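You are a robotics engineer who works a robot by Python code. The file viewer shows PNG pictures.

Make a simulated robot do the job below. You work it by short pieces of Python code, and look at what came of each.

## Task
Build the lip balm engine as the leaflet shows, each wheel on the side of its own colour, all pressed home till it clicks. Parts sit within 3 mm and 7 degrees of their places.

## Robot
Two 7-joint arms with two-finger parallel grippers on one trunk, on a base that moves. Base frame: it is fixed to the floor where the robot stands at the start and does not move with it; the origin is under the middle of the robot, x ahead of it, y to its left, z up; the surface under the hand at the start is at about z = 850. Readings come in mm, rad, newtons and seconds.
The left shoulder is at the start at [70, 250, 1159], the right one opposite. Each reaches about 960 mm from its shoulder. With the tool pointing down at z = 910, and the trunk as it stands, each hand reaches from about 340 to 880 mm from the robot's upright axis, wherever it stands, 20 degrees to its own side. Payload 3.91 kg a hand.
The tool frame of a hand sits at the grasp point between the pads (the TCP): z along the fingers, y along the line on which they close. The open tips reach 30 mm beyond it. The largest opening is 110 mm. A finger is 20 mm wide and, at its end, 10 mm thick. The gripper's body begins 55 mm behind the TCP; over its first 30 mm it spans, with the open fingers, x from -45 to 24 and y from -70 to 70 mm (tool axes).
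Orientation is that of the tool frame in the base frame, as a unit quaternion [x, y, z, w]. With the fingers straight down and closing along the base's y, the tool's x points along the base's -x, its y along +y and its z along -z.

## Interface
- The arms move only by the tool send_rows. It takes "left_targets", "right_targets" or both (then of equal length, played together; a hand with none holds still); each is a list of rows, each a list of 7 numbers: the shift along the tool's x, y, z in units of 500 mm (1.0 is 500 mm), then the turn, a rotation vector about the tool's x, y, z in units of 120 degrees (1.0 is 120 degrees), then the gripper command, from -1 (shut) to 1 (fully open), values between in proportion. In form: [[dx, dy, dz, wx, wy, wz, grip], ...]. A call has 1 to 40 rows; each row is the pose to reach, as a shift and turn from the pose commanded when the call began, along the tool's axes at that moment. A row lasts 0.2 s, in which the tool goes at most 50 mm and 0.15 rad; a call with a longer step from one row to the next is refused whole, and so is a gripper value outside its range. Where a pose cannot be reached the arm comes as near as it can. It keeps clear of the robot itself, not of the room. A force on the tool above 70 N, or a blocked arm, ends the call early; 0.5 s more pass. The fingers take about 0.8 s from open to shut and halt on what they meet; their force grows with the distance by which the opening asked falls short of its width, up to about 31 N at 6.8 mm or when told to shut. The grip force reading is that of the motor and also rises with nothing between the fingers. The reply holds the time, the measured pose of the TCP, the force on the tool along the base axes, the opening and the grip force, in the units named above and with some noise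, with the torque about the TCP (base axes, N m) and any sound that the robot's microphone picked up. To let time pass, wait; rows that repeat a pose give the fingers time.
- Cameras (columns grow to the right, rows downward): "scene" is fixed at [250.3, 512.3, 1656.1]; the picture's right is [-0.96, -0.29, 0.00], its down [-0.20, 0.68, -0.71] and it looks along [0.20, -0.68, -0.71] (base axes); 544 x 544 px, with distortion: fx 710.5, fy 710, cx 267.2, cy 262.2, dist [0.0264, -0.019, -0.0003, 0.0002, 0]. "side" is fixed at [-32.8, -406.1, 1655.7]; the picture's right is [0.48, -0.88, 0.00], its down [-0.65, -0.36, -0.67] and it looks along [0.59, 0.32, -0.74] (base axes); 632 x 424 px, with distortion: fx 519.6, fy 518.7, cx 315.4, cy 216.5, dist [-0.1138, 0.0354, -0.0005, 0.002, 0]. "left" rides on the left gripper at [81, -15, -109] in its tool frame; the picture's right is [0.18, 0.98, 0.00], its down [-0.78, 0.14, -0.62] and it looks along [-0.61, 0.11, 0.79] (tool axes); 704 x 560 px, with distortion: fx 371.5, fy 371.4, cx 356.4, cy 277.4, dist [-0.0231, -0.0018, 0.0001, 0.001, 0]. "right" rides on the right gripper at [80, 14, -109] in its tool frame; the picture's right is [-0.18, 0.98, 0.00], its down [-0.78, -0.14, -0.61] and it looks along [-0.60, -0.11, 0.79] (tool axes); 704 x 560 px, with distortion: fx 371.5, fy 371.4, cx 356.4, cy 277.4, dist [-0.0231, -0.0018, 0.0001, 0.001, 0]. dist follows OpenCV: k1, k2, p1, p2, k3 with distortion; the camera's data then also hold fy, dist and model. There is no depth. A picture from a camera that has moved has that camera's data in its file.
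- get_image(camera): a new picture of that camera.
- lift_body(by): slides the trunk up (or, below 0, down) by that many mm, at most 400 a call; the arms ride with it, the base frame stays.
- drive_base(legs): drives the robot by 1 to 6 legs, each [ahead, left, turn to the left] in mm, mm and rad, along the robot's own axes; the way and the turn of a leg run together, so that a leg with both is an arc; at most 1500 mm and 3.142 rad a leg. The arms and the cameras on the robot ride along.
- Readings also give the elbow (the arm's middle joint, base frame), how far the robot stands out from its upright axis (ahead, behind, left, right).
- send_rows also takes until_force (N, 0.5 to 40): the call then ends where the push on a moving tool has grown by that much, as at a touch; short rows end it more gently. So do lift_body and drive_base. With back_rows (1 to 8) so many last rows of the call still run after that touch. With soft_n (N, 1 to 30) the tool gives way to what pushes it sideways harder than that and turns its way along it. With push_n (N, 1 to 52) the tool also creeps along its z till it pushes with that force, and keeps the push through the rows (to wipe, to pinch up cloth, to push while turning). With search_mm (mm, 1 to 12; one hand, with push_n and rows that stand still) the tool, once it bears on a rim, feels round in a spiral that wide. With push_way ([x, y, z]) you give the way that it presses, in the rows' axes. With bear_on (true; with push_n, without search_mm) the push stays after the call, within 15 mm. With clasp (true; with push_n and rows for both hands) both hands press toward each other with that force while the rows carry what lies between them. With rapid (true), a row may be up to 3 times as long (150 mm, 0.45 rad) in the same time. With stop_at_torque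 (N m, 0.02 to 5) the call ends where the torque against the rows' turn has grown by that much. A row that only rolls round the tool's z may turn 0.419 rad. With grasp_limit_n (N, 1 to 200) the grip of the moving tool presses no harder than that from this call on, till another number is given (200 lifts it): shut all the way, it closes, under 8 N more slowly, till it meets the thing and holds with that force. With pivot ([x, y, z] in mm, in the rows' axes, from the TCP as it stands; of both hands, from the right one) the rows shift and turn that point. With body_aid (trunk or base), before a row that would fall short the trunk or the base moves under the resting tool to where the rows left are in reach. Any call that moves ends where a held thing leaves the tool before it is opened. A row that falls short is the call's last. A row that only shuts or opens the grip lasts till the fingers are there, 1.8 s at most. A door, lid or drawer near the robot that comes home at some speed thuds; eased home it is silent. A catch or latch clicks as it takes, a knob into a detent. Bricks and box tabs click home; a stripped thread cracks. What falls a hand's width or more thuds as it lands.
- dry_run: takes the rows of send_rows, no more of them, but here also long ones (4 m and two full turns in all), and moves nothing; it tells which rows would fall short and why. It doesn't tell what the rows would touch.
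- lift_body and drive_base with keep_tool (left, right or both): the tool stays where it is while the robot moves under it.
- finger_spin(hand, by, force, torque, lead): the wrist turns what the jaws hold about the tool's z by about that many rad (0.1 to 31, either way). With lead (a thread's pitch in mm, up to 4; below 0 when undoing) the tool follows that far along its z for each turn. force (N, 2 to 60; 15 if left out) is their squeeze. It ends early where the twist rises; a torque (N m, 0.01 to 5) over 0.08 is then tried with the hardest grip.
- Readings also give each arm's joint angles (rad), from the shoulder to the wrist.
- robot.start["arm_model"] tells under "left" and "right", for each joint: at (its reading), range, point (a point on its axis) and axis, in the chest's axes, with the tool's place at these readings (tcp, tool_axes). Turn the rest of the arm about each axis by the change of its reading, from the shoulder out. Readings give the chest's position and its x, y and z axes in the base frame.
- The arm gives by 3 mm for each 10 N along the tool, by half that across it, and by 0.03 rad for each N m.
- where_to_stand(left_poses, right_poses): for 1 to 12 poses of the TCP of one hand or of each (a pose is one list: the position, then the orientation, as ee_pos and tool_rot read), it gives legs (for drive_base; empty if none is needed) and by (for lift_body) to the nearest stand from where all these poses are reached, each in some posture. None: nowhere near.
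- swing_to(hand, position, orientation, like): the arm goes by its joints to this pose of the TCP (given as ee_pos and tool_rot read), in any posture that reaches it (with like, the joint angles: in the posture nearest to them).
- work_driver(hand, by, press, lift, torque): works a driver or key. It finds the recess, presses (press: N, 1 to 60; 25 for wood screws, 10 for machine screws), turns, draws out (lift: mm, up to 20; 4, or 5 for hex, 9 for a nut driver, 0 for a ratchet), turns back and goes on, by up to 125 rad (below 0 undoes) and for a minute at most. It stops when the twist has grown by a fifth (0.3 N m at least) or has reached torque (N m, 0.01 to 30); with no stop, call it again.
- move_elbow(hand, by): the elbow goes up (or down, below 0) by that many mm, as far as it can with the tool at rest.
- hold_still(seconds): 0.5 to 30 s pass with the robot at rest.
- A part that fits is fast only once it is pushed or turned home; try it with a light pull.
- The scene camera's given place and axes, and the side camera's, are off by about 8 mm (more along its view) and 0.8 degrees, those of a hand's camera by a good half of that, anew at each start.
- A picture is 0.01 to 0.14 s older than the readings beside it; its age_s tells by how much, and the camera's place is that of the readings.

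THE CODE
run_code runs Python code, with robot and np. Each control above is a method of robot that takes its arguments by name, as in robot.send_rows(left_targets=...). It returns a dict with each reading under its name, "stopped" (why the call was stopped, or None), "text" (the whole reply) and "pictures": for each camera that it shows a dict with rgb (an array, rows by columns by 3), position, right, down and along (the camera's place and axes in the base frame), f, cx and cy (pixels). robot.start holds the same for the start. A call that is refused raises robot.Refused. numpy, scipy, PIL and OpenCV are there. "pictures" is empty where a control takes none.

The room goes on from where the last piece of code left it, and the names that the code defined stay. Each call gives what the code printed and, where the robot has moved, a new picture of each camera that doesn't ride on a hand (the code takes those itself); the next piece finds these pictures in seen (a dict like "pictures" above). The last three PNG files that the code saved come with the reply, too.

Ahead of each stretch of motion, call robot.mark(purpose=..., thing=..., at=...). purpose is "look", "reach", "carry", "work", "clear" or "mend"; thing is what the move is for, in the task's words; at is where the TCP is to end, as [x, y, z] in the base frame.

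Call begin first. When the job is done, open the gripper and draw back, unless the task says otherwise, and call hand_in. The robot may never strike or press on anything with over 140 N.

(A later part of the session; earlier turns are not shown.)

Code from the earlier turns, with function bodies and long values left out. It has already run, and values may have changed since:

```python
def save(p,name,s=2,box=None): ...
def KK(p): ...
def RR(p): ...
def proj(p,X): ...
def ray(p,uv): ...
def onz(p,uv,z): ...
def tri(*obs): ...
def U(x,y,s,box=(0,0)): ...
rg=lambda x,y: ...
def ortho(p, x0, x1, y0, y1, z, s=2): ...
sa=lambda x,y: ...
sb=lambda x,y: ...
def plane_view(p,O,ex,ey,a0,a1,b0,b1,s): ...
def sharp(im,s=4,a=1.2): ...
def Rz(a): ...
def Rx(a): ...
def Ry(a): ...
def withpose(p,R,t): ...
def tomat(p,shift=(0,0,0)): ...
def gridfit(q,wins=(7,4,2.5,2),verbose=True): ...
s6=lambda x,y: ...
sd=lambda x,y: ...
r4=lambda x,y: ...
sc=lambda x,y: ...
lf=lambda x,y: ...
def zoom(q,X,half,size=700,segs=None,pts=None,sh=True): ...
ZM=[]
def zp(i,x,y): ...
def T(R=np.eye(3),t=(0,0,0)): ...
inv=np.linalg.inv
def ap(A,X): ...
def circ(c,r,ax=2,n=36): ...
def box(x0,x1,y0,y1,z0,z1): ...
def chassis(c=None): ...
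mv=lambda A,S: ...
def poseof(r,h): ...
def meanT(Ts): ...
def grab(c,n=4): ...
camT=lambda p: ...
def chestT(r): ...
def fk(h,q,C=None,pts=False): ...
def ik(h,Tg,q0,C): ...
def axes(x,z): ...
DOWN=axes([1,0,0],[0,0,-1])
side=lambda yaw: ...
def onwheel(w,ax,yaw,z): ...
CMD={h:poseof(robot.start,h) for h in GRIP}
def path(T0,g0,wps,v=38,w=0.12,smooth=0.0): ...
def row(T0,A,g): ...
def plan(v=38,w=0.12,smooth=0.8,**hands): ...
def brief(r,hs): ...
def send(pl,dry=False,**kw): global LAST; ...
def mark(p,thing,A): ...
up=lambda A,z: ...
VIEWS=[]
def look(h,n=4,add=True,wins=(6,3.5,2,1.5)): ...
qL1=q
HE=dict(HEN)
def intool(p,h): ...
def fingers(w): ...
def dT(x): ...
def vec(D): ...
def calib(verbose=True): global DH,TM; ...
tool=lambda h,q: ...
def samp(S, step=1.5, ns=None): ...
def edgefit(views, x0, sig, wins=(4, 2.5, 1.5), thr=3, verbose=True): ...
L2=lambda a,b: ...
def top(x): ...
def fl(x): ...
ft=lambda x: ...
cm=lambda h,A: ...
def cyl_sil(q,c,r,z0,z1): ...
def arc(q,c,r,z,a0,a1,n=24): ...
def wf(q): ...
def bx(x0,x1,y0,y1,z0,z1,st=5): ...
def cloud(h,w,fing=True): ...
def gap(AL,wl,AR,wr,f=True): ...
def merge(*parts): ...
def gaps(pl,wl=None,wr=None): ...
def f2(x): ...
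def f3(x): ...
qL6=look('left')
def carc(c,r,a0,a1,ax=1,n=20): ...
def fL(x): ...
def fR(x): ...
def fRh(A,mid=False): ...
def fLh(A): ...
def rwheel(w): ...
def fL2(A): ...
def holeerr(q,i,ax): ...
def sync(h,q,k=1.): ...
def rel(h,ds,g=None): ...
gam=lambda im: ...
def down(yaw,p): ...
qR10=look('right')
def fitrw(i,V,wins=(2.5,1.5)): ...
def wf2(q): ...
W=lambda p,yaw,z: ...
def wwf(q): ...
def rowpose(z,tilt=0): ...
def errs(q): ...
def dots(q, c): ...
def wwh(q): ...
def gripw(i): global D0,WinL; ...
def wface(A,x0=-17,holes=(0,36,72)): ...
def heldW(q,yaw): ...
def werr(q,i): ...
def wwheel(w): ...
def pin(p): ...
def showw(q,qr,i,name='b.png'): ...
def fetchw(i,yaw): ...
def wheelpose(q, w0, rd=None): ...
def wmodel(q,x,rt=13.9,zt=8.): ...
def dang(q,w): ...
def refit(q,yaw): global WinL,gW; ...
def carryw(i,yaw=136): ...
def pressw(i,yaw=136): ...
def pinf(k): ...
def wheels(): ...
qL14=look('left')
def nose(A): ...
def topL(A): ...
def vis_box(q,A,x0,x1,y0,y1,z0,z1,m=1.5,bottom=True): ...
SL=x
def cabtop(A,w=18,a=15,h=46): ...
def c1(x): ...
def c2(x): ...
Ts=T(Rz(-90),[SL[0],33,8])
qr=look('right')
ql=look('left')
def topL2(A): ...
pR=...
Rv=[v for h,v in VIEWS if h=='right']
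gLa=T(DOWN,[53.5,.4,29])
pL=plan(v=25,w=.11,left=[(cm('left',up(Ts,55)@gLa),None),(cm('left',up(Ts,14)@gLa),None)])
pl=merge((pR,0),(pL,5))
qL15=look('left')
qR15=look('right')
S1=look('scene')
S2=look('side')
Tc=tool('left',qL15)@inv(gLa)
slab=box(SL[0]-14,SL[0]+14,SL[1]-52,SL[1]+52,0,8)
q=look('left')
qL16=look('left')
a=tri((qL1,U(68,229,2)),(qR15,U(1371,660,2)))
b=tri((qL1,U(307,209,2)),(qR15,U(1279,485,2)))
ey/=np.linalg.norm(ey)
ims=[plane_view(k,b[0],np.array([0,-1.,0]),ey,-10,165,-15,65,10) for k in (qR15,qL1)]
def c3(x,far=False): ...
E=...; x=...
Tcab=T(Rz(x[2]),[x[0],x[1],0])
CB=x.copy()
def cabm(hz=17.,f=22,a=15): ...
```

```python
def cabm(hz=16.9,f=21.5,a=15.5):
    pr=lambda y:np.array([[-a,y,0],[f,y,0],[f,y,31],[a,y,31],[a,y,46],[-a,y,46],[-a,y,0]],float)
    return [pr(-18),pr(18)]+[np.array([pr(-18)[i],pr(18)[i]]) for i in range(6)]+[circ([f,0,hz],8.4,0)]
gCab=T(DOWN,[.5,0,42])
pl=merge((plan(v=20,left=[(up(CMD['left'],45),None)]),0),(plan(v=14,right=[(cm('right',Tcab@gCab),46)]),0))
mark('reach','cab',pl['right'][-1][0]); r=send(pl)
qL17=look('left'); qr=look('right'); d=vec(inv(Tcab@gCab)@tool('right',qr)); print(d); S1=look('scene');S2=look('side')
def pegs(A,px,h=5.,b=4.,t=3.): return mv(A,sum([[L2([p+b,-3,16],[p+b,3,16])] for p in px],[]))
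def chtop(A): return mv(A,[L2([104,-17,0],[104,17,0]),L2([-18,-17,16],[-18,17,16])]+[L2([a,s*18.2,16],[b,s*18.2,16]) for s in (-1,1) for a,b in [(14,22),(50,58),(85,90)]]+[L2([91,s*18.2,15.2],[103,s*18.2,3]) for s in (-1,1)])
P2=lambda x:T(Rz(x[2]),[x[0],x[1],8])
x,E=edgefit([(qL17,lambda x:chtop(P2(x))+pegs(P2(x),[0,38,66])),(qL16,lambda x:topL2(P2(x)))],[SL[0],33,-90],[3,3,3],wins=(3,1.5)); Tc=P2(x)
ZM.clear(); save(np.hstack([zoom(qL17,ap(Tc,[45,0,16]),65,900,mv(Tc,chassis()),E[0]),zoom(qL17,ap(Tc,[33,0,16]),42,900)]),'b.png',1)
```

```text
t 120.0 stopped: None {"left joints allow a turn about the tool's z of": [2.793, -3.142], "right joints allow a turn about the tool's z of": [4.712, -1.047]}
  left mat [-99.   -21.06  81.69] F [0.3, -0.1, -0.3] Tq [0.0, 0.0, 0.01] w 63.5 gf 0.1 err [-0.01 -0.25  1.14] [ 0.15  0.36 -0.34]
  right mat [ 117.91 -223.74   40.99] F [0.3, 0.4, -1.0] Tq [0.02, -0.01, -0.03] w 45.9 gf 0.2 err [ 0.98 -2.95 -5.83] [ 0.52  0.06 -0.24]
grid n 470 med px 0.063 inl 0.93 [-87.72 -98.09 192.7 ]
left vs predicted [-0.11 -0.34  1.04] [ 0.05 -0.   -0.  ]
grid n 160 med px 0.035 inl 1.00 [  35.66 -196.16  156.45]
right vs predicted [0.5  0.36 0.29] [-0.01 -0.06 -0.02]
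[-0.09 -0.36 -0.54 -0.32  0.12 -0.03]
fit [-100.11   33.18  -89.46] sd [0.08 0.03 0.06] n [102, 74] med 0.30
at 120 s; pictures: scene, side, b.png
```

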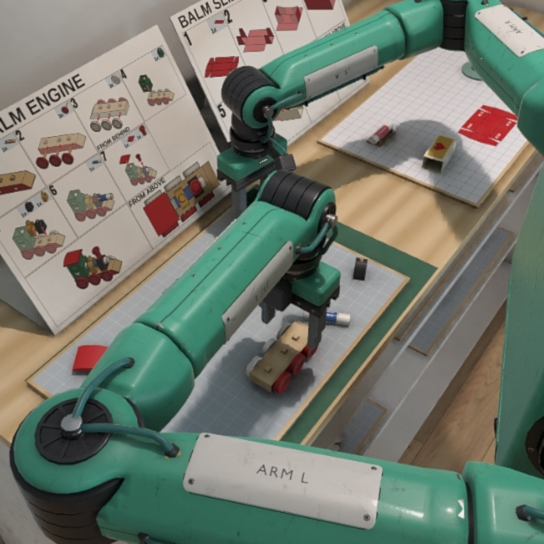

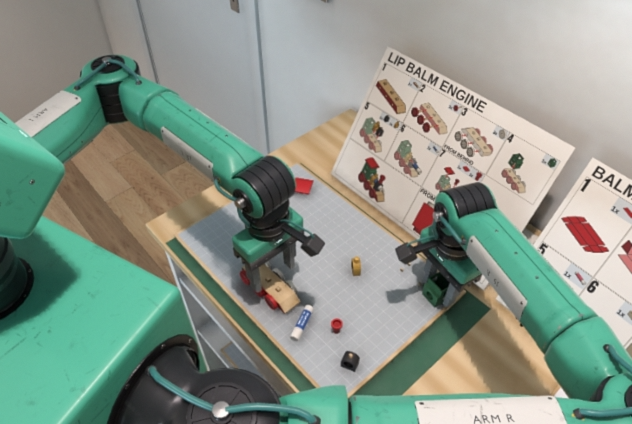

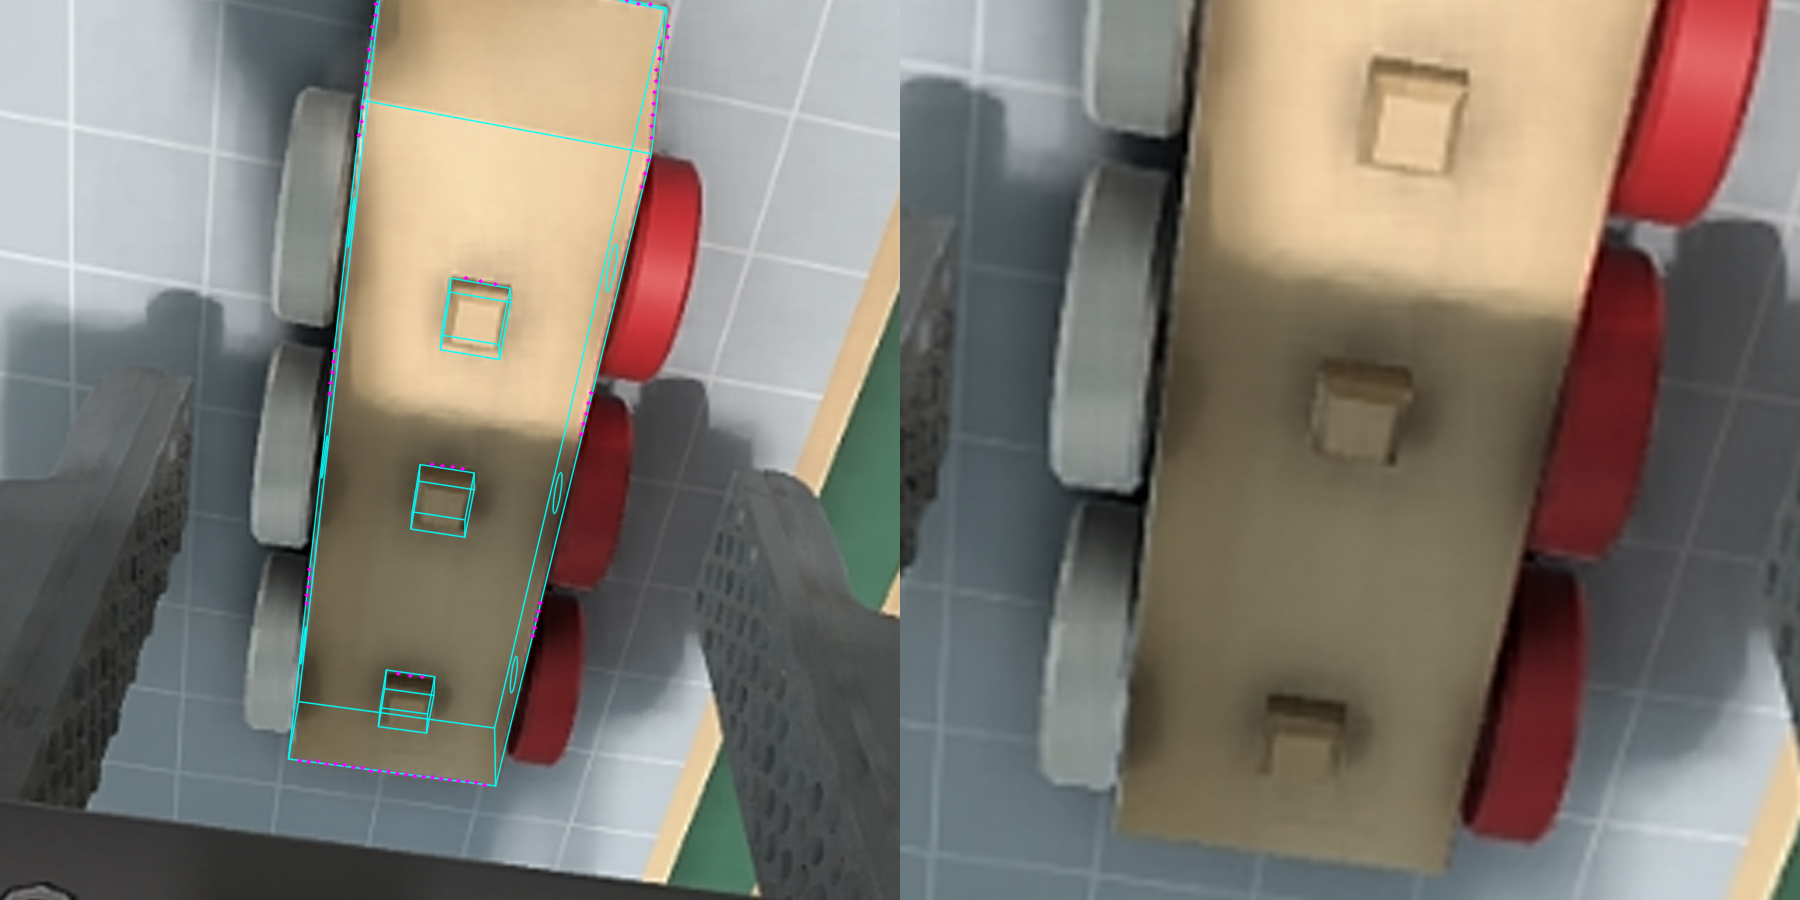

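```python
r=send({'right':[(CMD['right'],0.)]},grasp_limit_n=26); assert 33<r['right_width']<37
qr=look('right'); sync('right',qr,.6); sync('left',qL17,.6)
def cabR(A):
    w,a,h,f,hz,hr,t=CB[3:10]
    return mv(A,[L2([f,-16,0],[f,16,0]),L2([f,w,1],[f,w,30]),L2([f,-w,1],[f,-w,30]),carc([f,0,hz],hr,10,170,0,16),L2([a-t,-14,h],[a-t,14,h]),L2([-a+t,-14,h],[-a+t,14,h])]+[L2([-12,s*(w-t),h],[12,s*(w-t),h]) for s in (-1,1)])
x,E=edgefit([(qr,lambda x:cabR(Tcab@dT(x)))],[0]*6,[2,2,.5,1,1,2],wins=(3,1.5)); Tcab=Tcab@dT(x); PinR=inv(camT(qr))@Tcab; gP=inv(HE['right']@PinR); print(vec(inv(gCab)@gP))
ZM.clear(); save(gam(zoom(qr,ap(Tcab,[0,0,25]),40,800,mv(Tcab,cabm()),E[0])),'a.png',1)
LP=T(Rz(-90)@Ry(-40)@DOWN,[-100,168,105]); print(LP[:3,2])
GO=Tc@T(t=[-.5,0,16])
pL=plan(v=30,left=[(cm('left',LP),None)])
pR=plan(v=30,w=.12,right=[(up(CMD['right'],62),None),(cm('right',up(GO,42)@gP),None),(cm('right',up(GO,11)@gP),None)]); pR['right'].insert(0,(up(CMD['right'],4),0.))
pl=merge((pL,0),(pR,0)); gaps(pl,None,36); send(pl,dry=True)
```

```text
t 121.4 stopped: None {'left_mean force': [0.13, 0.04, 0.25], 'right_mean force': [0.14, -0.04, 0.2], "right joints allow a turn about the tool's z of": [4.712, -1.222]}
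  right mat [ 115.74 -222.7    42.89] F [0.1, 0.7, 0.9] Tq [-0.01, -0.02, 0.0] w 35.7 gf 25.4 err [-0.72 -1.25 -3.93] [ 0.3   0.12 -0.35]
grid n 165 med px 0.031 inl 1.00 [  35.59 -194.82  156.3 ]
right vs predicted [0.16 0.63 0.34] [ 0.01  0.03 -0.03]
right corr [ 0.91  1.25 -4.48  0.18 -0.13 -0.15]
left corr [ 0.17 -0.4   1.54  0.4   0.15 -0.4 ]
fit [ 0.67 -0.58  0.95 -0.17 -0.14 -0.06] sd [0.06 0.09 0.12 0.12 0.08 0.16] n [137] med 0.10
[-0.53  0.04  0.38  0.07 -0.11 -0.09]
[ 0.   -0.64 -0.77]
gaps [85, 110, 141, 171, 200, 231, 248, 249, 226, 200, 175, 153, 135, 121, 108, 96, 83, 73, 65, 65]
every row is in reach
at 121 s; pictures: scene, side, a.png
```

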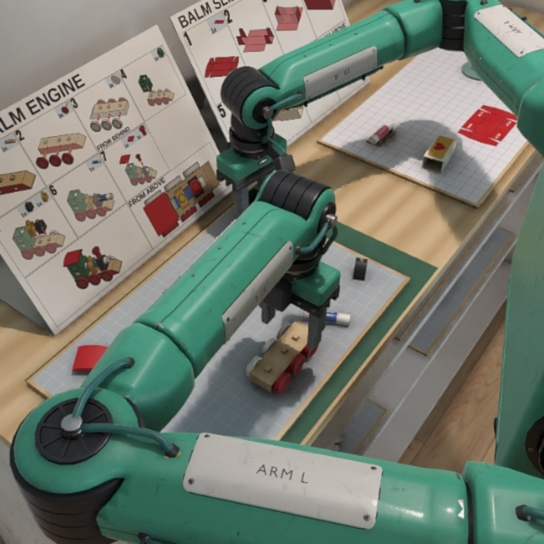

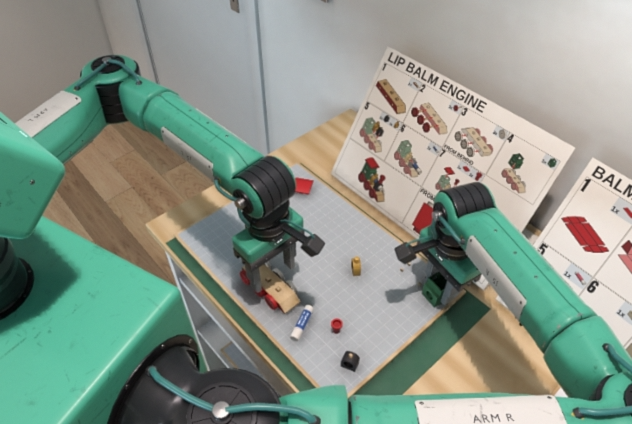

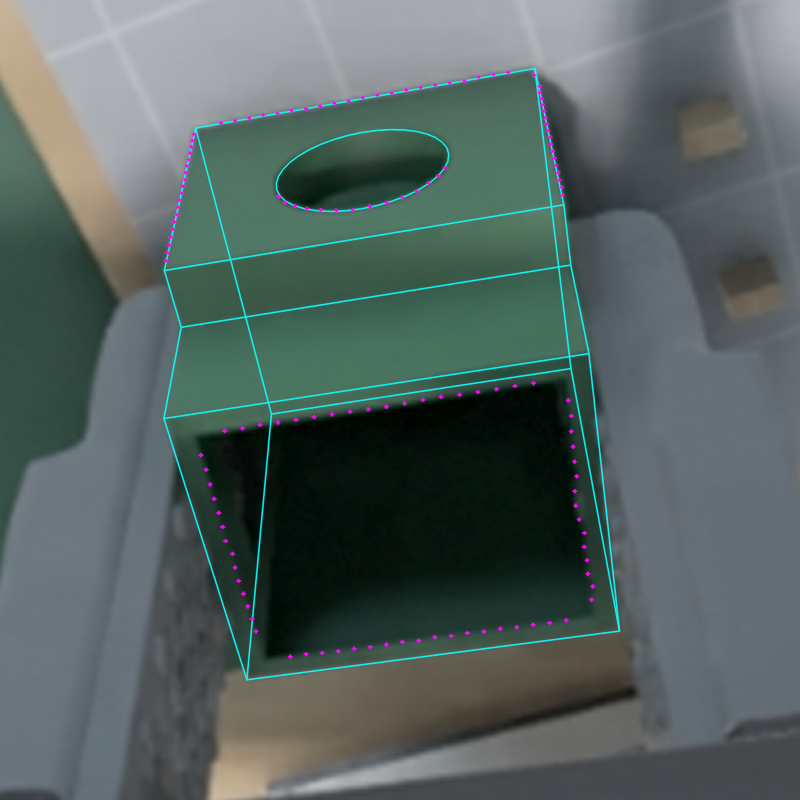

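```python
mark('carry','cab',cm('right',GO@gP)); r=send(pl)
qr=look('right'); ql=look('left'); S1=look('scene'); sync('right',qr)
A=camT(qr)@PinR; print(vec(inv(GO)@A))
ZM.clear(); save(gam(np.hstack([zoom(k,ap(A,[c,0,10]),h,620,mv(A,cabm())+mv(Tc,chassis())) for k,c,h in ((qr,25,60),(ql,0,45),(S1,0,55))])),'b.png',1)
save(np.hstack([ql['rgb'],qr['rgb']]),'a.png',1.3)
```

```text
t 126.6 stopped: None {"left joints allow a turn about the tool's z of": [2.269, -4.538], "right joints allow a turn about the tool's z of": [5.76, -0.175]}
  left mat [-97.53 168.38 104.39] F [0.8, -0.2, -0.3] Tq [0.0, 0.0, -0.02] w 63.5 gf 0.1 err [2.45 0.72 0.46] [ 0.21  0.24 -0.22]
  right mat [-102.08   32.56   78.69] F [-0.6, 1.1, -0.4] Tq [0.02, 0.01, -0.01] w 35.7 gf 25.6 err [-0.72  0.02 -2.4 ] [ 0.06  0.03 -0.44]
grid n 564 med px 0.051 inl 0.95 [-112.89  -53.41  191.31]
right vs predicted [0.02 1.14 0.97] [0.08 0.03 0.05]
grid n 603 med px 0.061 inl 0.98 [-86.76 179.47 238.29]
left vs predicted [-1.35 -0.45  0.17] [0.14 0.06 0.  ]
right corr [-0.72  0.63 -3.01  0.18  0.04 -0.39]
[ 1.5  -0.62 12.46  0.    0.17 -0.24]
at 127 s; pictures: scene, side, b.png, a.png
```

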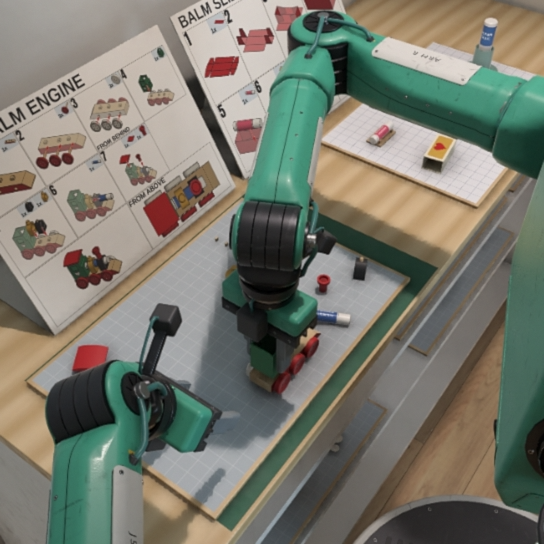

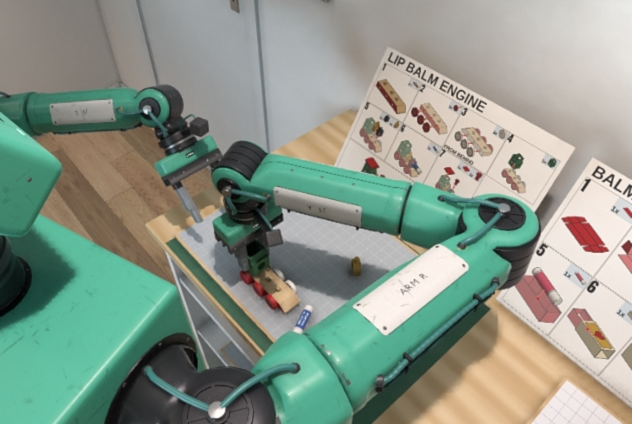

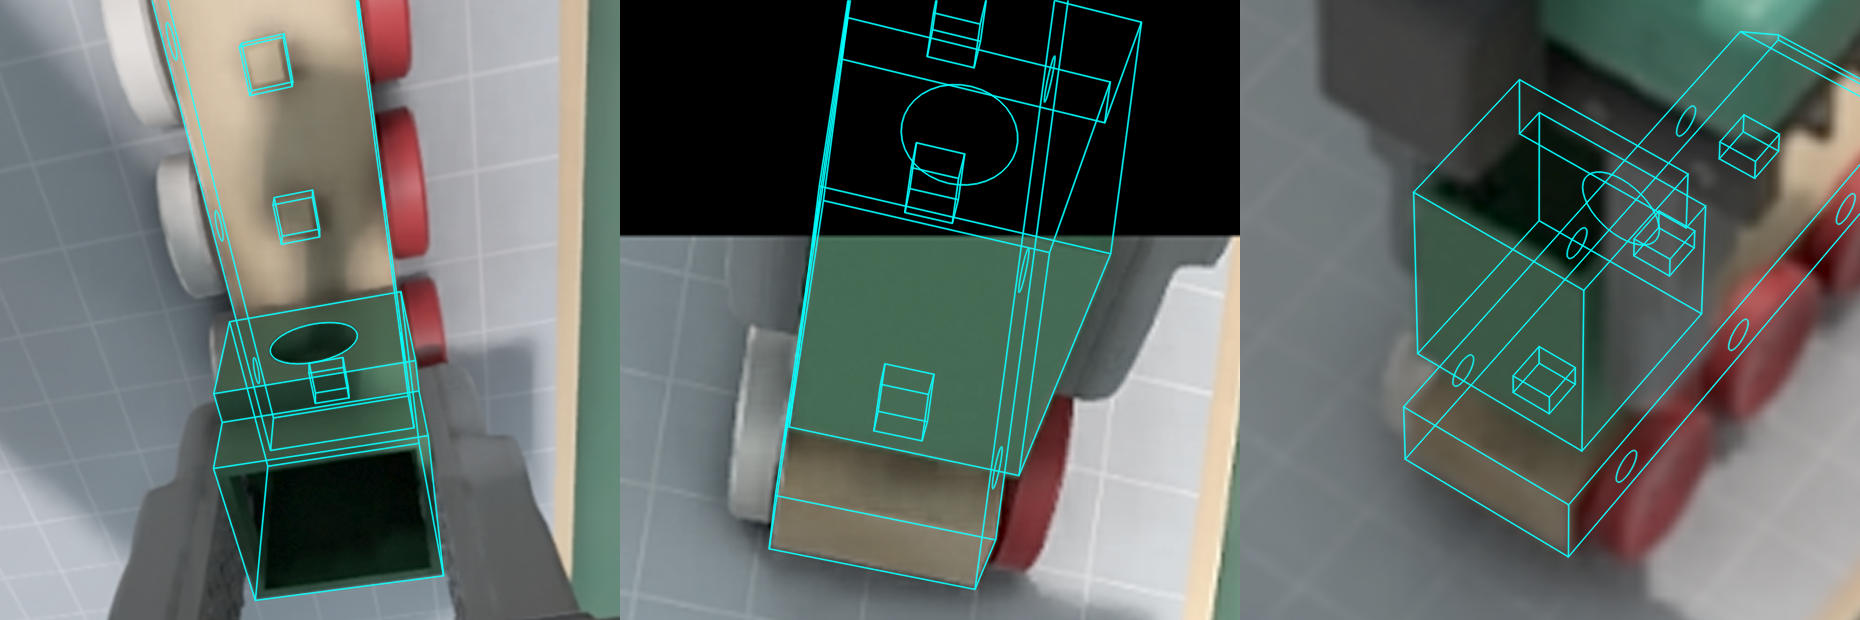

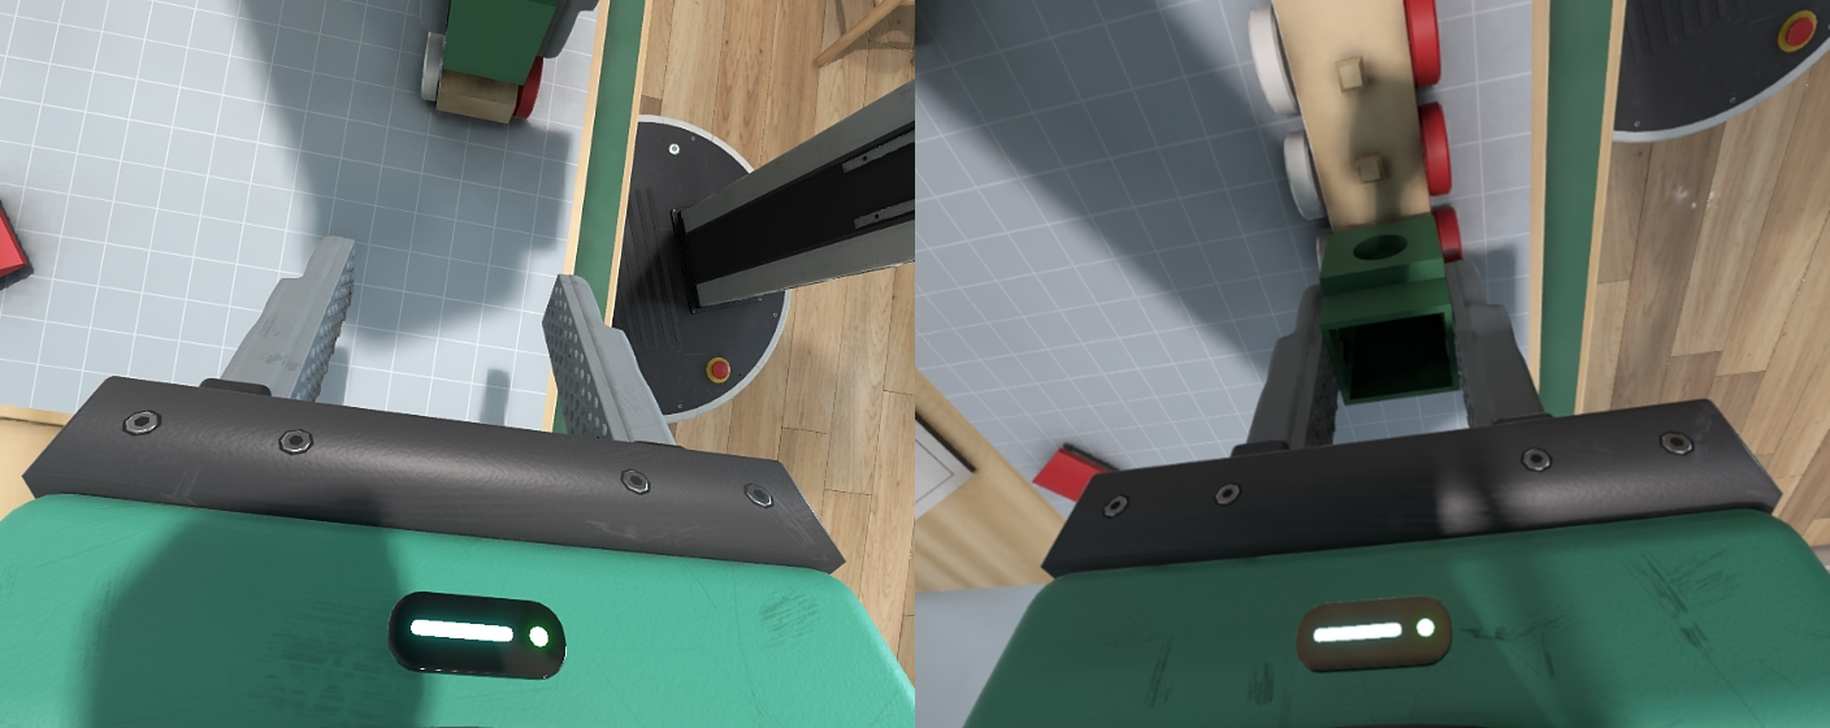

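```python
def seat(h,GO,gP,PinC,thing,z0=7,zs=(6,5,4,3,2,1,0,-1,-2,-3),F=9):
    mark('work',thing,cm(h,GO@gP))
    send(plan(v=4,**{h:[(cm(h,up(GO,z0)@gP),None)]}))
    q=look(h); print('off',vec(inv(GO)@camT(q)@PinC)); sync(h,q,.5)
    r=send({h:[(cm(h,up(GO,z)@gP),0.) for z in zs]},until_force=F)
    q=look(h); d=vec(inv(GO)@camT(q)@PinC); print('end',d,'HEARD',r.get('heard')); return r,q,d
r,qr,d=seat('right',GO,gP,PinR,'cab')
ql=look('left'); A=camT(qr)@PinR
ZM.clear(); save(gam(np.hstack([zoom(k,ap(A,[c,0,10]),h,700,mv(A,cabm())+mv(Tc,chassis())) for k,c,h in ((qr,25,60),(ql,-15,40))])),'b.png',1)
```

```text
t 127.7 stopped: None {"right joints allow a turn about the tool's z of": [5.76, -0.175]}
  right mat [-98.47  33.72  71.79] F [0.4, 0.5, 0.5] Tq [0.0, -0.01, 0.02] w 35.7 gf 25.3 err [ 1.96 -1.43 -3.84] [ 0.31  0.04 -0.33]
grid n 548 med px 0.054 inl 0.94 [-111.04  -52.3   185.36]
right vs predicted [1.   2.16 1.63] [ 0.07 -0.05 -0.  ]
off [ 0.44  0.38  6.42 -0.06  0.12  0.23]
right corr [-1.    0.84 -3.3   0.21  0.11 -0.27]
t 129.5 stopped: stopped in row 7 (right hand): the force on the tool changed by as much as was asked; the commanded pose now lies on the row's line, as far along as the tool got {"right joints allow a turn about the tool's z of": [5.76, -0.175], 'stopped in row 7 (right hand)': "the force on the tool changed by as much as was asked; the commanded pose now lies on the row's line, as far along as the tool got"}
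  right mat [-100.81   34.06   70.69] F [0.4, 0.5, -0.4] Tq [0.01, 0.01, -0.01] w 35.7 gf 25.4 err [-0.03 -0.65  4.77] [ 0.01 -0.22 -0.22]
grid n 539 med px 0.055 inl 0.97 [-112.08  -50.77  185.01]
right vs predicted [ 1.28  1.48 -0.04] [0.09 0.01 0.02]
end [-0.84  0.08  5.98  0.22  0.03  0.24] HEARD None
grid n 602 med px 0.060 inl 0.98 [-87.01 179.4  238.41]
left vs predicted [-1.41 -0.45  0.1 ] [0.14 0.06 0.  ]
at 129 s; pictures: scene, side, b.png
```

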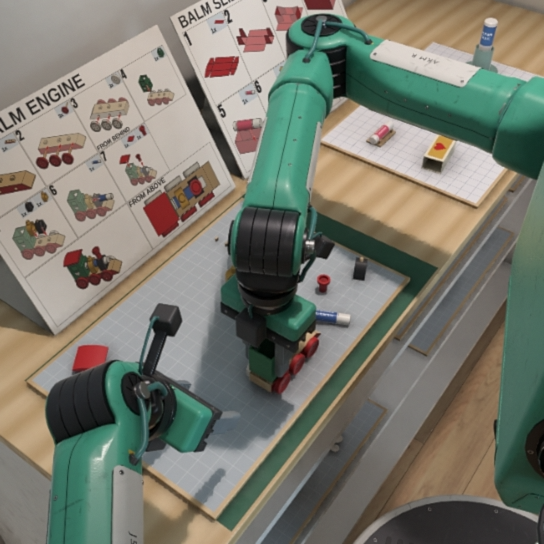

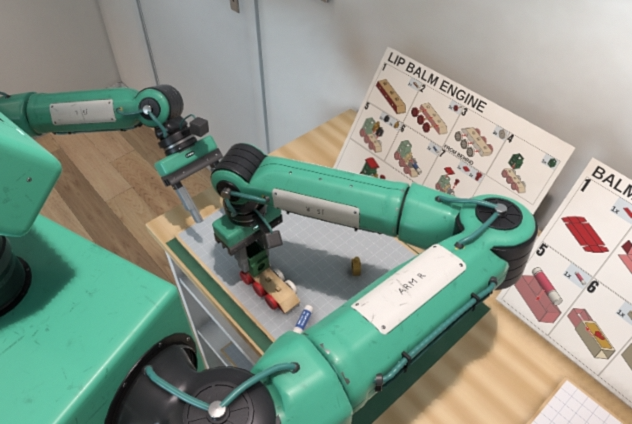

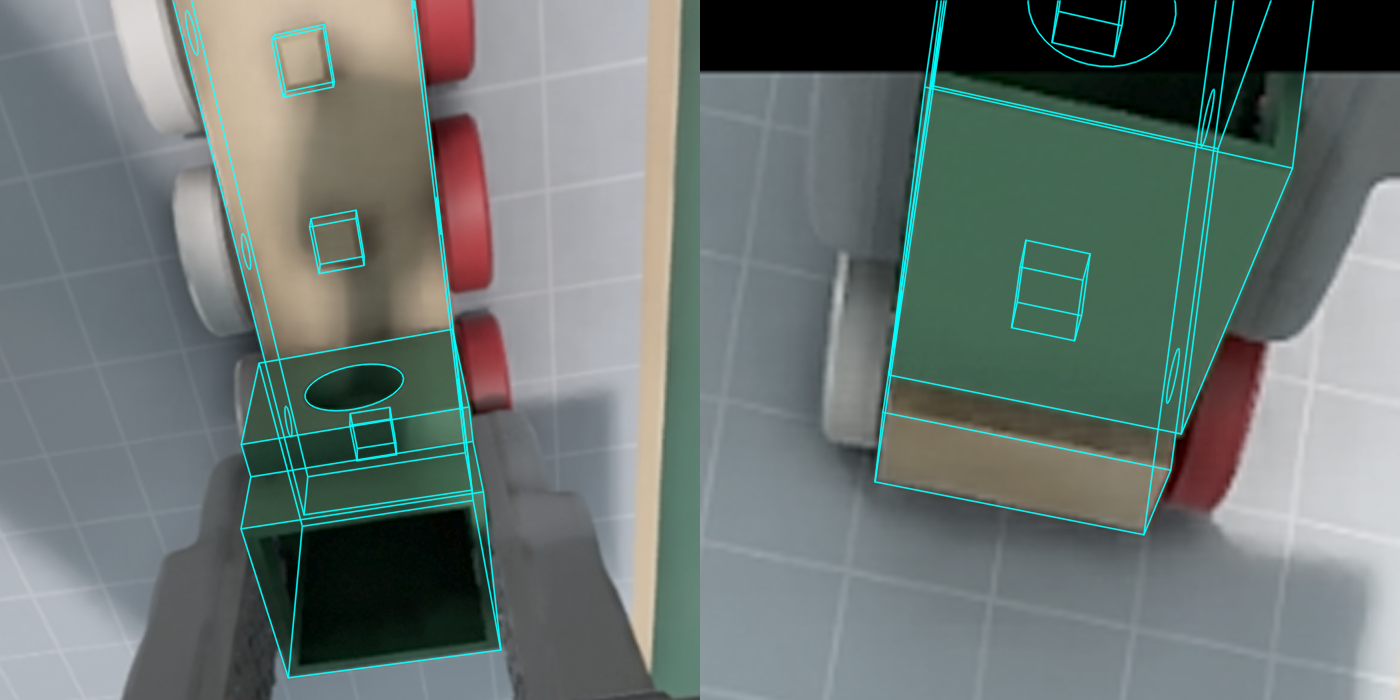

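```python
def wsf(k): return lambda x:mv(Tc,[carc([0,x[0],7+x[2]],14.2,100,190,n=14),carc([0,x[1],7+x[2]],14.2,100,190,n=14)])
x,E=edgefit([(ql,wsf(ql)),(qL17,lambda x:mv(Tc,[carc([0,x[0],7+x[2]],14.2,20,110,n=14),carc([0,x[1],7+x[2]],14.2,20,110,n=14)]))],[27,-26,0],[2,2,.01],wins=(3,1.5))
S=mv(Tc,[carc([0,y,7],r_,0,200) for y,r_ in ((-18,14),(-19,15),(-25,15),(-26,14),(19,14),(20,15),(26,15),(27,14))]+chassis()[:7])
ZM.clear(); save(gam(np.vstack([np.hstack([zoom(k,ap(Tc,[-3,0,14]),32,800,s) for k in (ql,qL17)])[100:700] for s in (None,S)])),'b.png',1)
```

```text
fit [ 25.97 -27.32   0.  ] sd [0.05 0.06 0.01] n [24, 24] med 0.09
at 129 s; pictures: b.png
```

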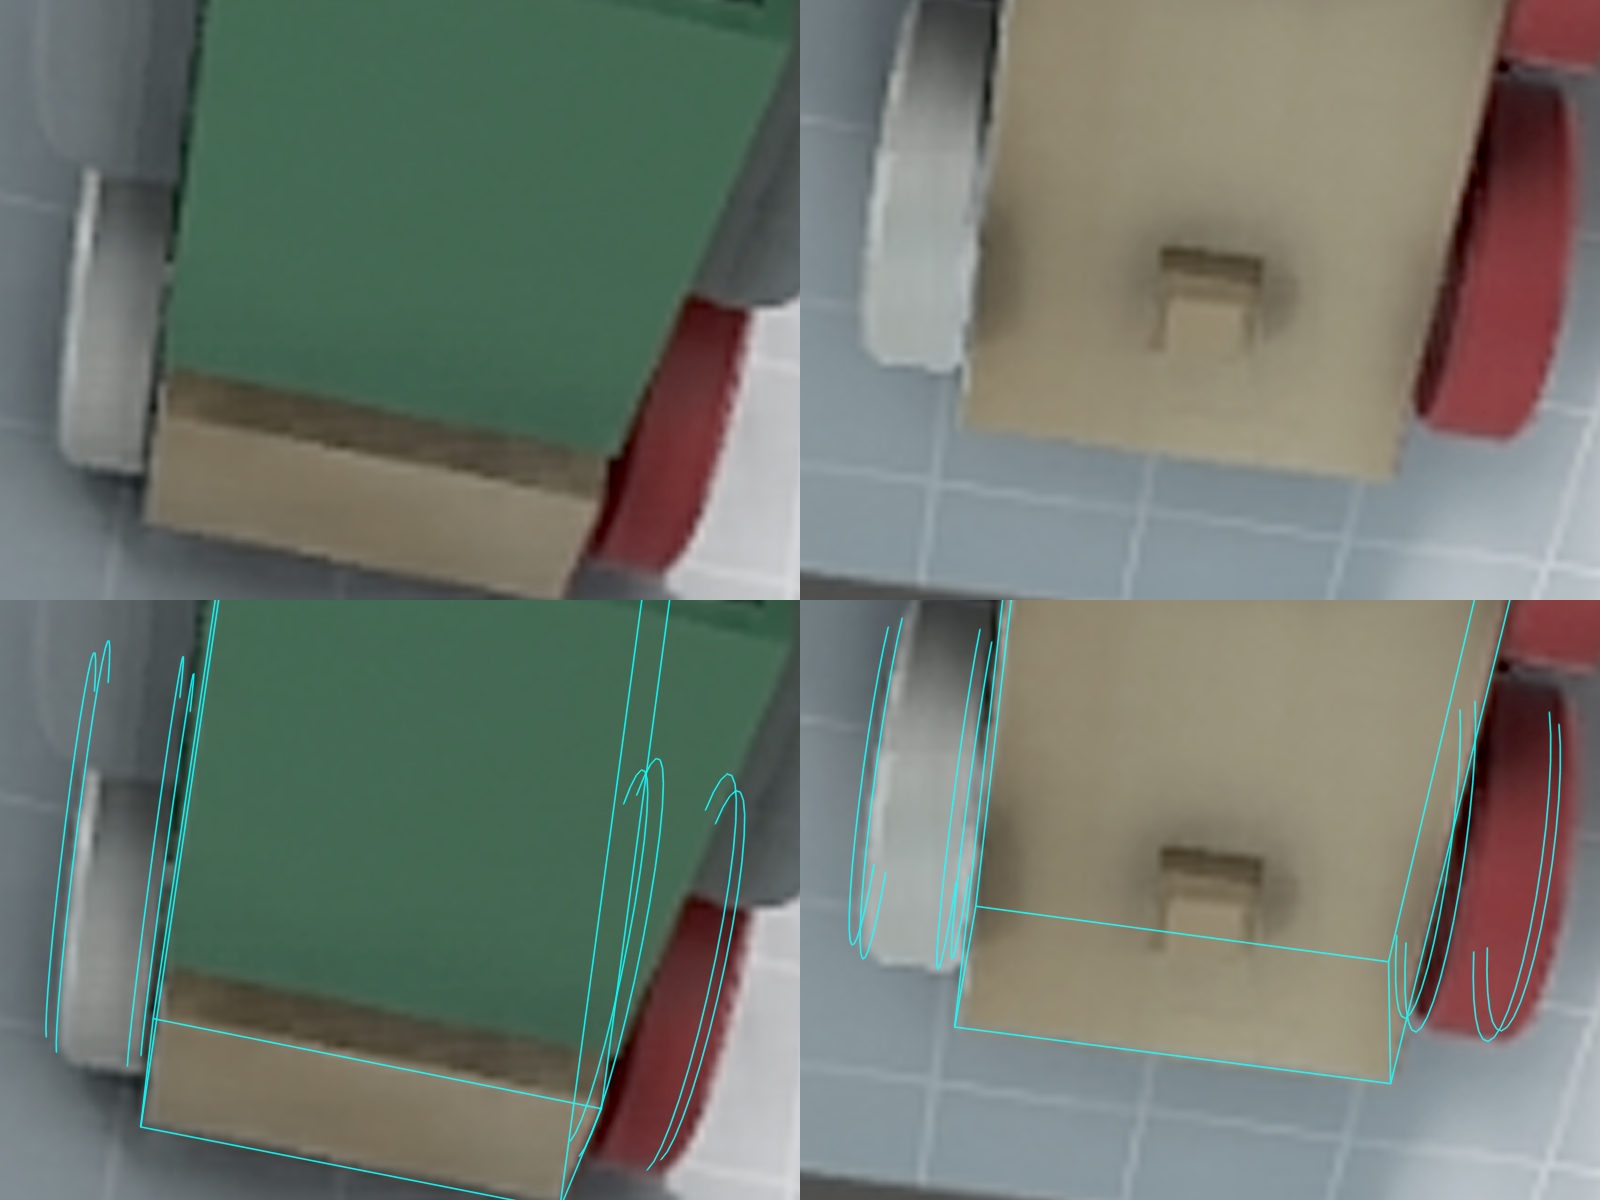

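```python
def rearE(A): return mv(A,[L2([-18,-17,16],[-18,17,16]),L2([-18,-17,0],[-18,17,0]),L2([-18,-18.1,1],[-18,-18.1,15]),L2([-18,18.1,1],[-18,18.1,15])])
def sideE(A,x0,x1): return mv(A,[L2([x0,s*18.1,16],[x1,s*18.1,16]) for s in (-1,1)])
P3=lambda x:T(Rz(x[2]),[x[0],x[1],x[3]])
x,E=edgefit([(qL17,lambda x:sideE(P3(x),-17,90)+pegs(P3(x),[-.5,38,66])),(ql,lambda x:rearE(P3(x))),(qr,lambda x:sideE(P3(x),25,80))],[*Tc[:2,3],-89.46,8],[3,3,3,1],wins=(2,1.2))
print(vec(inv(Tc)@P3(x))); Told=Tc; Tc=P3(x)
GO=Tc@T(t=[-.5,0,16]); GO[:3,3]=ap(Told,[-.5,-.62,16]); print(ap(inv(Tc),GO[:3,3]))
sync('right',qr)
r=send({'right':[(cm('right',up(GO,z)@gP),0.) for z in (6.6,6.2,5.6,5,4,3,2,1,0,-1,-2,-3)]},until_force=9)
qr=look('right'); d=vec(inv(GO)@camT(qr)@PinR); print('end',d,'HEARD',r.get('heard'))
```

```text
fit [-100.15   32.76  -89.39    8.15] sd [0.03 0.04 0.03 0.06] n [149, 60, 70] med 0.10
[ 0.42 -0.04  0.15  0.    0.    0.08]
[-0.93 -0.58 15.85]
right corr [0.46 0.59 0.91 0.19 0.06 0.18]
t 131.7 stopped: stopped in row 8 (right hand): the force on the tool changed by as much as was asked; the commanded pose now lies on the row's line, as far along as the tool got {"right joints allow a turn about the tool's z of": [5.76, -0.175], 'stopped in row 8 (right hand)': "the force on the tool changed by as much as was asked; the commanded pose now lies on the row's line, as far along as the tool got"}
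  right mat [-99.85  33.13  71.39] F [-0.5, -0.9, -0.6] Tq [0.0, 0.01, -0.01] w 35.7 gf 25.9 err [ 1.38 -0.6   9.68] [ 0.24 -0.02  0.23]
grid n 548 med px 0.053 inl 0.95 [-112.03  -51.72  184.96]
right vs predicted [-0.03  2.91  0.22] [0.05 0.04 0.07]
end [-0.    0.42  5.98  0.06  0.08  0.11] HEARD None
at 132 s; pictures: scene, side
```

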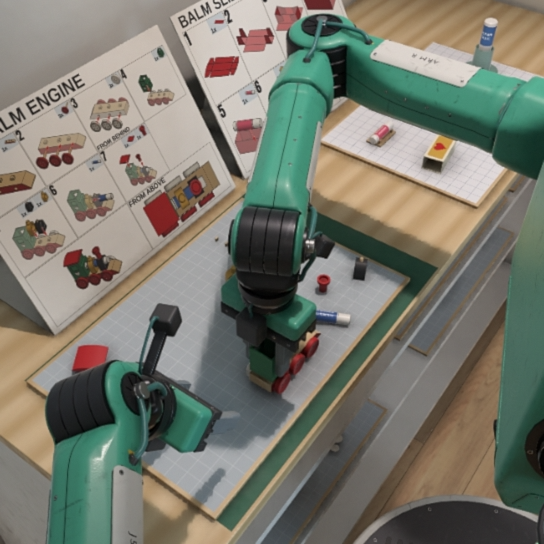

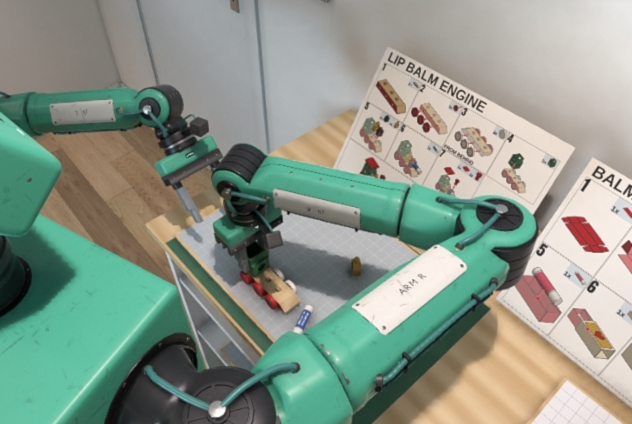

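```python
ql=look('left',8); A=camT(qr)@PinR
def cabL(A): return mv(A,[L2([-15.5,s*18,1],[-15.5,s*18,45]) for s in (-1,1)]+[L2([-15.5,-17,0],[-15.5,17,0]),L2([-13.3,-14,46],[-13.3,14,46])])
x,E=edgefit([(qr,lambda x:cabR(A@dT(x))),(ql,lambda x:cabL(A@dT(x)))],[0]*6,[2,2,2,1,1,2],wins=(2,1.2))
y,E2=edgefit([(ql,wsf(ql))],[26,-27.3,0],[2,2,.01],wins=(2,1.5))
z,E3=edgefit([(ql,lambda x:rearE(Tc@dT(x))),(qr,lambda x:sideE(Tc@dT(x),25,80))],[0]*6,[2,2,.01,.01,.01,2],wins=(2,1.2))
print(ap(inv(Tc)@A@dT(x),[[0,18,0],[0,-18,0]]))
ZM.clear(); save(gam(np.hstack([zoom(ql,ap(Tc,[-8,s*19,18]),14,800) for s in (1,-1)])),'b.png',1)
```

```text
grid n 595 med px 0.058 inl 0.98 [-86.85 179.45 238.3 ]
left vs predicted [-1.25 -0.41  0.09] [0.15 0.07 0.  ]
fit [-0.12  0.08 -0.29  0.21 -0.07  0.03] sd [0.05 0.04 0.04 0.09 0.07 0.08] n [127, 93] med 0.11
fit [ 25.92 -27.46  -0.  ] sd [0.07 0.08 0.01] n [23] med 0.09
fit [-0.01 -0.01 -0.   -0.    0.    0.02] sd [0.04 0.04 0.01 0.01 0.01 0.04] n [61, 71] med 0.10
[[ -1.09  17.92  21.62]
 [ -1.   -18.08  21.45]]
at 132 s; pictures: b.png
```

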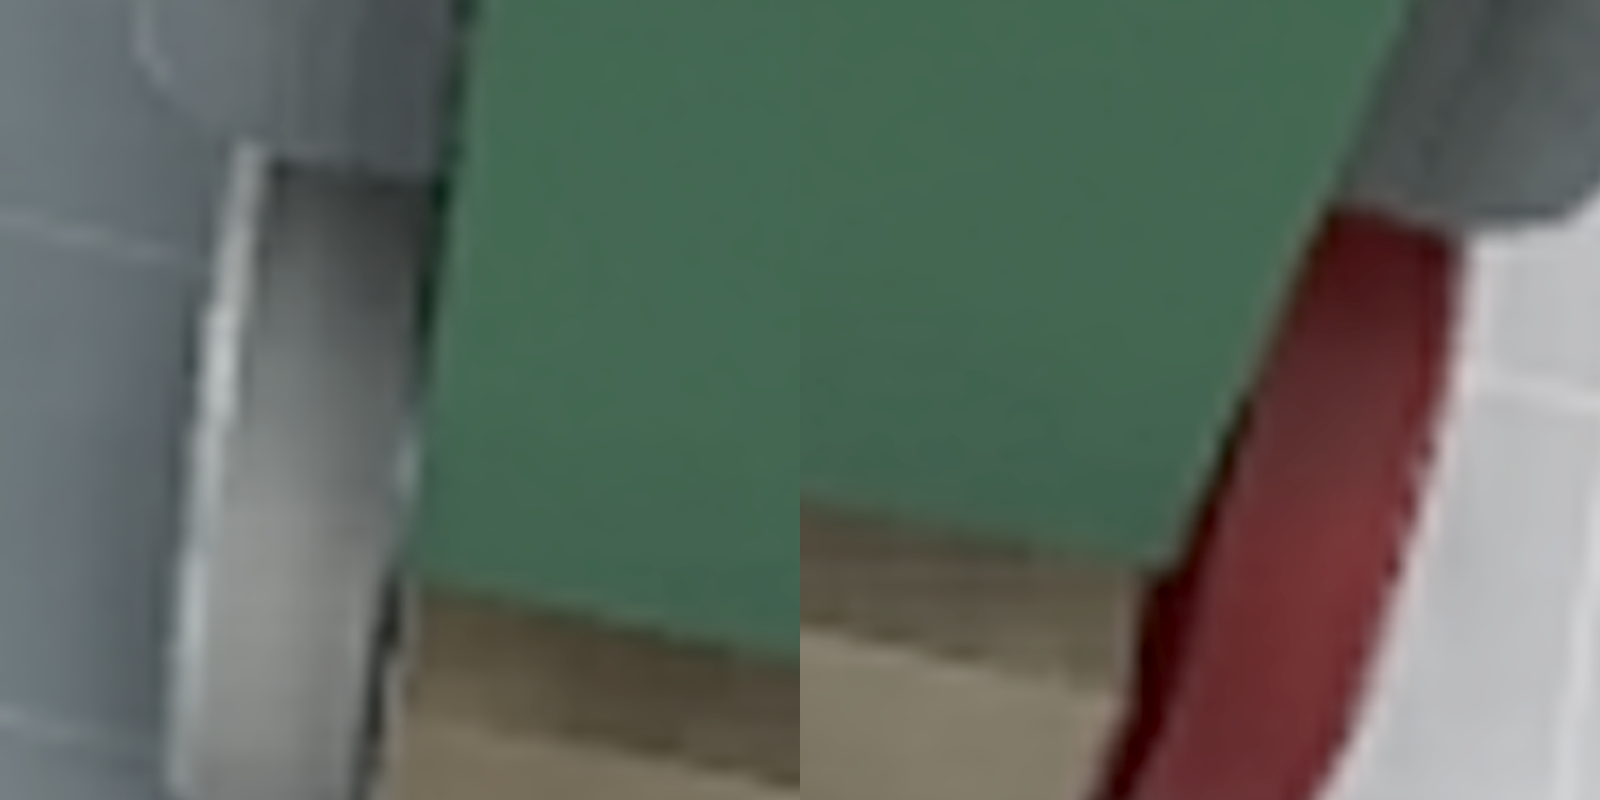

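```python
PinR=PinR@dT(x*np.array([1,1,1,.5,.5,.5])); gP=inv(HE['right']@PinR); sync('right',qr)
GO=Tc@T(t=[-.5,-.4,16])
r=send({'right':[(cm('right',up(GO,6.2)@gP),0.)]})
q=look('right'); print('off',vec(inv(GO)@camT(q)@PinR))
r=send(rel('right',[[0,0,0]]*3),push_n=12,search_mm=2); print(r['text'][-420:])
qr=look('right'); d=vec(inv(GO)@camT(qr)@PinR); print('end',d,'HEARD',r.get('heard'))
ql=look('left'); A=camT(qr)@PinR
ZM.clear(); save(gam(np.hstack([zoom(k,ap(A,[c,0,10]),h,700,mv(A,cabm())+mv(Tc,chassis())) for k,c,h in ((qr,25,60),(ql,-15,40))])),'b.png',1)
```

```text
right corr [ 0.53 -0.54  0.21  0.07 -0.1   0.06]
t 132.3 stopped: None {"right joints allow a turn about the tool's z of": [5.76, -0.175]}
  right mat [-100.27   31.92   71.69] F [0.5, -0.3, 0.2] Tq [0.01, -0.01, -0.03] w 35.7 gf 25.5 err [-0.45 -0.57 -0.36] [-0.26  0.36 -0.44]
grid n 541 med px 0.051 inl 0.96 [-112.34  -51.69  185.88]
right vs predicted [ 0.3   0.84 -0.28] [ 0.12  0.01 -0.  ]
off [ 0.44 -0.44  5.86 -0.26 -0.3  -0.37]
t 134.4 stopped: stopped in row 3 (right hand): it sank and bears again, or is held from two sides; the commanded pose is now the measured one {'left_mean force': [0.14, 0.08, -0.19], 'right_mean force': [0.11, -0.29, 5.59], "right joints allow a turn about the tool's z of": [5.76, -0.175], 'the right tool went since the first touch': [0.4, 0.4, -0.7], 'heard': 'snap', 'stopped in row 3 (right hand)': 'it sank and bears again, or is held from two sides; the commanded pose is now the measured one'}
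  right mat [-101.82   33.6    66.69] F [1.2, -0.2, 0.5] Tq [0.03, -0.06, -0.01] w 35.7 gf 26.0 err [-1.35  1.53 -5.36] [-0.22  0.11 -0.29]
nt since the first touch: [0.4, 0.4, -0.7]
trunk travel left (down, up): [-590.0, 350.0]
robot x, y, heading: [-1.3, 1.8, 0.002]
stands out: [564.0, 290.0, 616.0, 466.0]
chest position: [5.0, 2.0, 1154.4]
chest axes: [[1.0, 0.0, -0.0039], [0.0, 1.0, -0.0006], [0.0039, 0.0006, 1.0]]
heard: snap
stopped in row 3 (right hand): it sank and bears again, or is held from two sides; the commanded pose is now the measured one
grid n 510 med px 0.049 inl 0.95 [-112.41  -51.73  180.  ]
right vs predicted [1.34 1.82 0.35] [ 0.04  0.14 -0.01]
end [-0.02 -0.25  0.27 -0.06 -0.13 -0.17] HEARD snap
grid n 591 med px 0.056 inl 0.98 [-87.03 179.41 238.51]
left vs predicted [-1.43 -0.44  0.1 ] [0.14 0.06 0.  ]
at 135 s; pictures: scene, side, b.png
```

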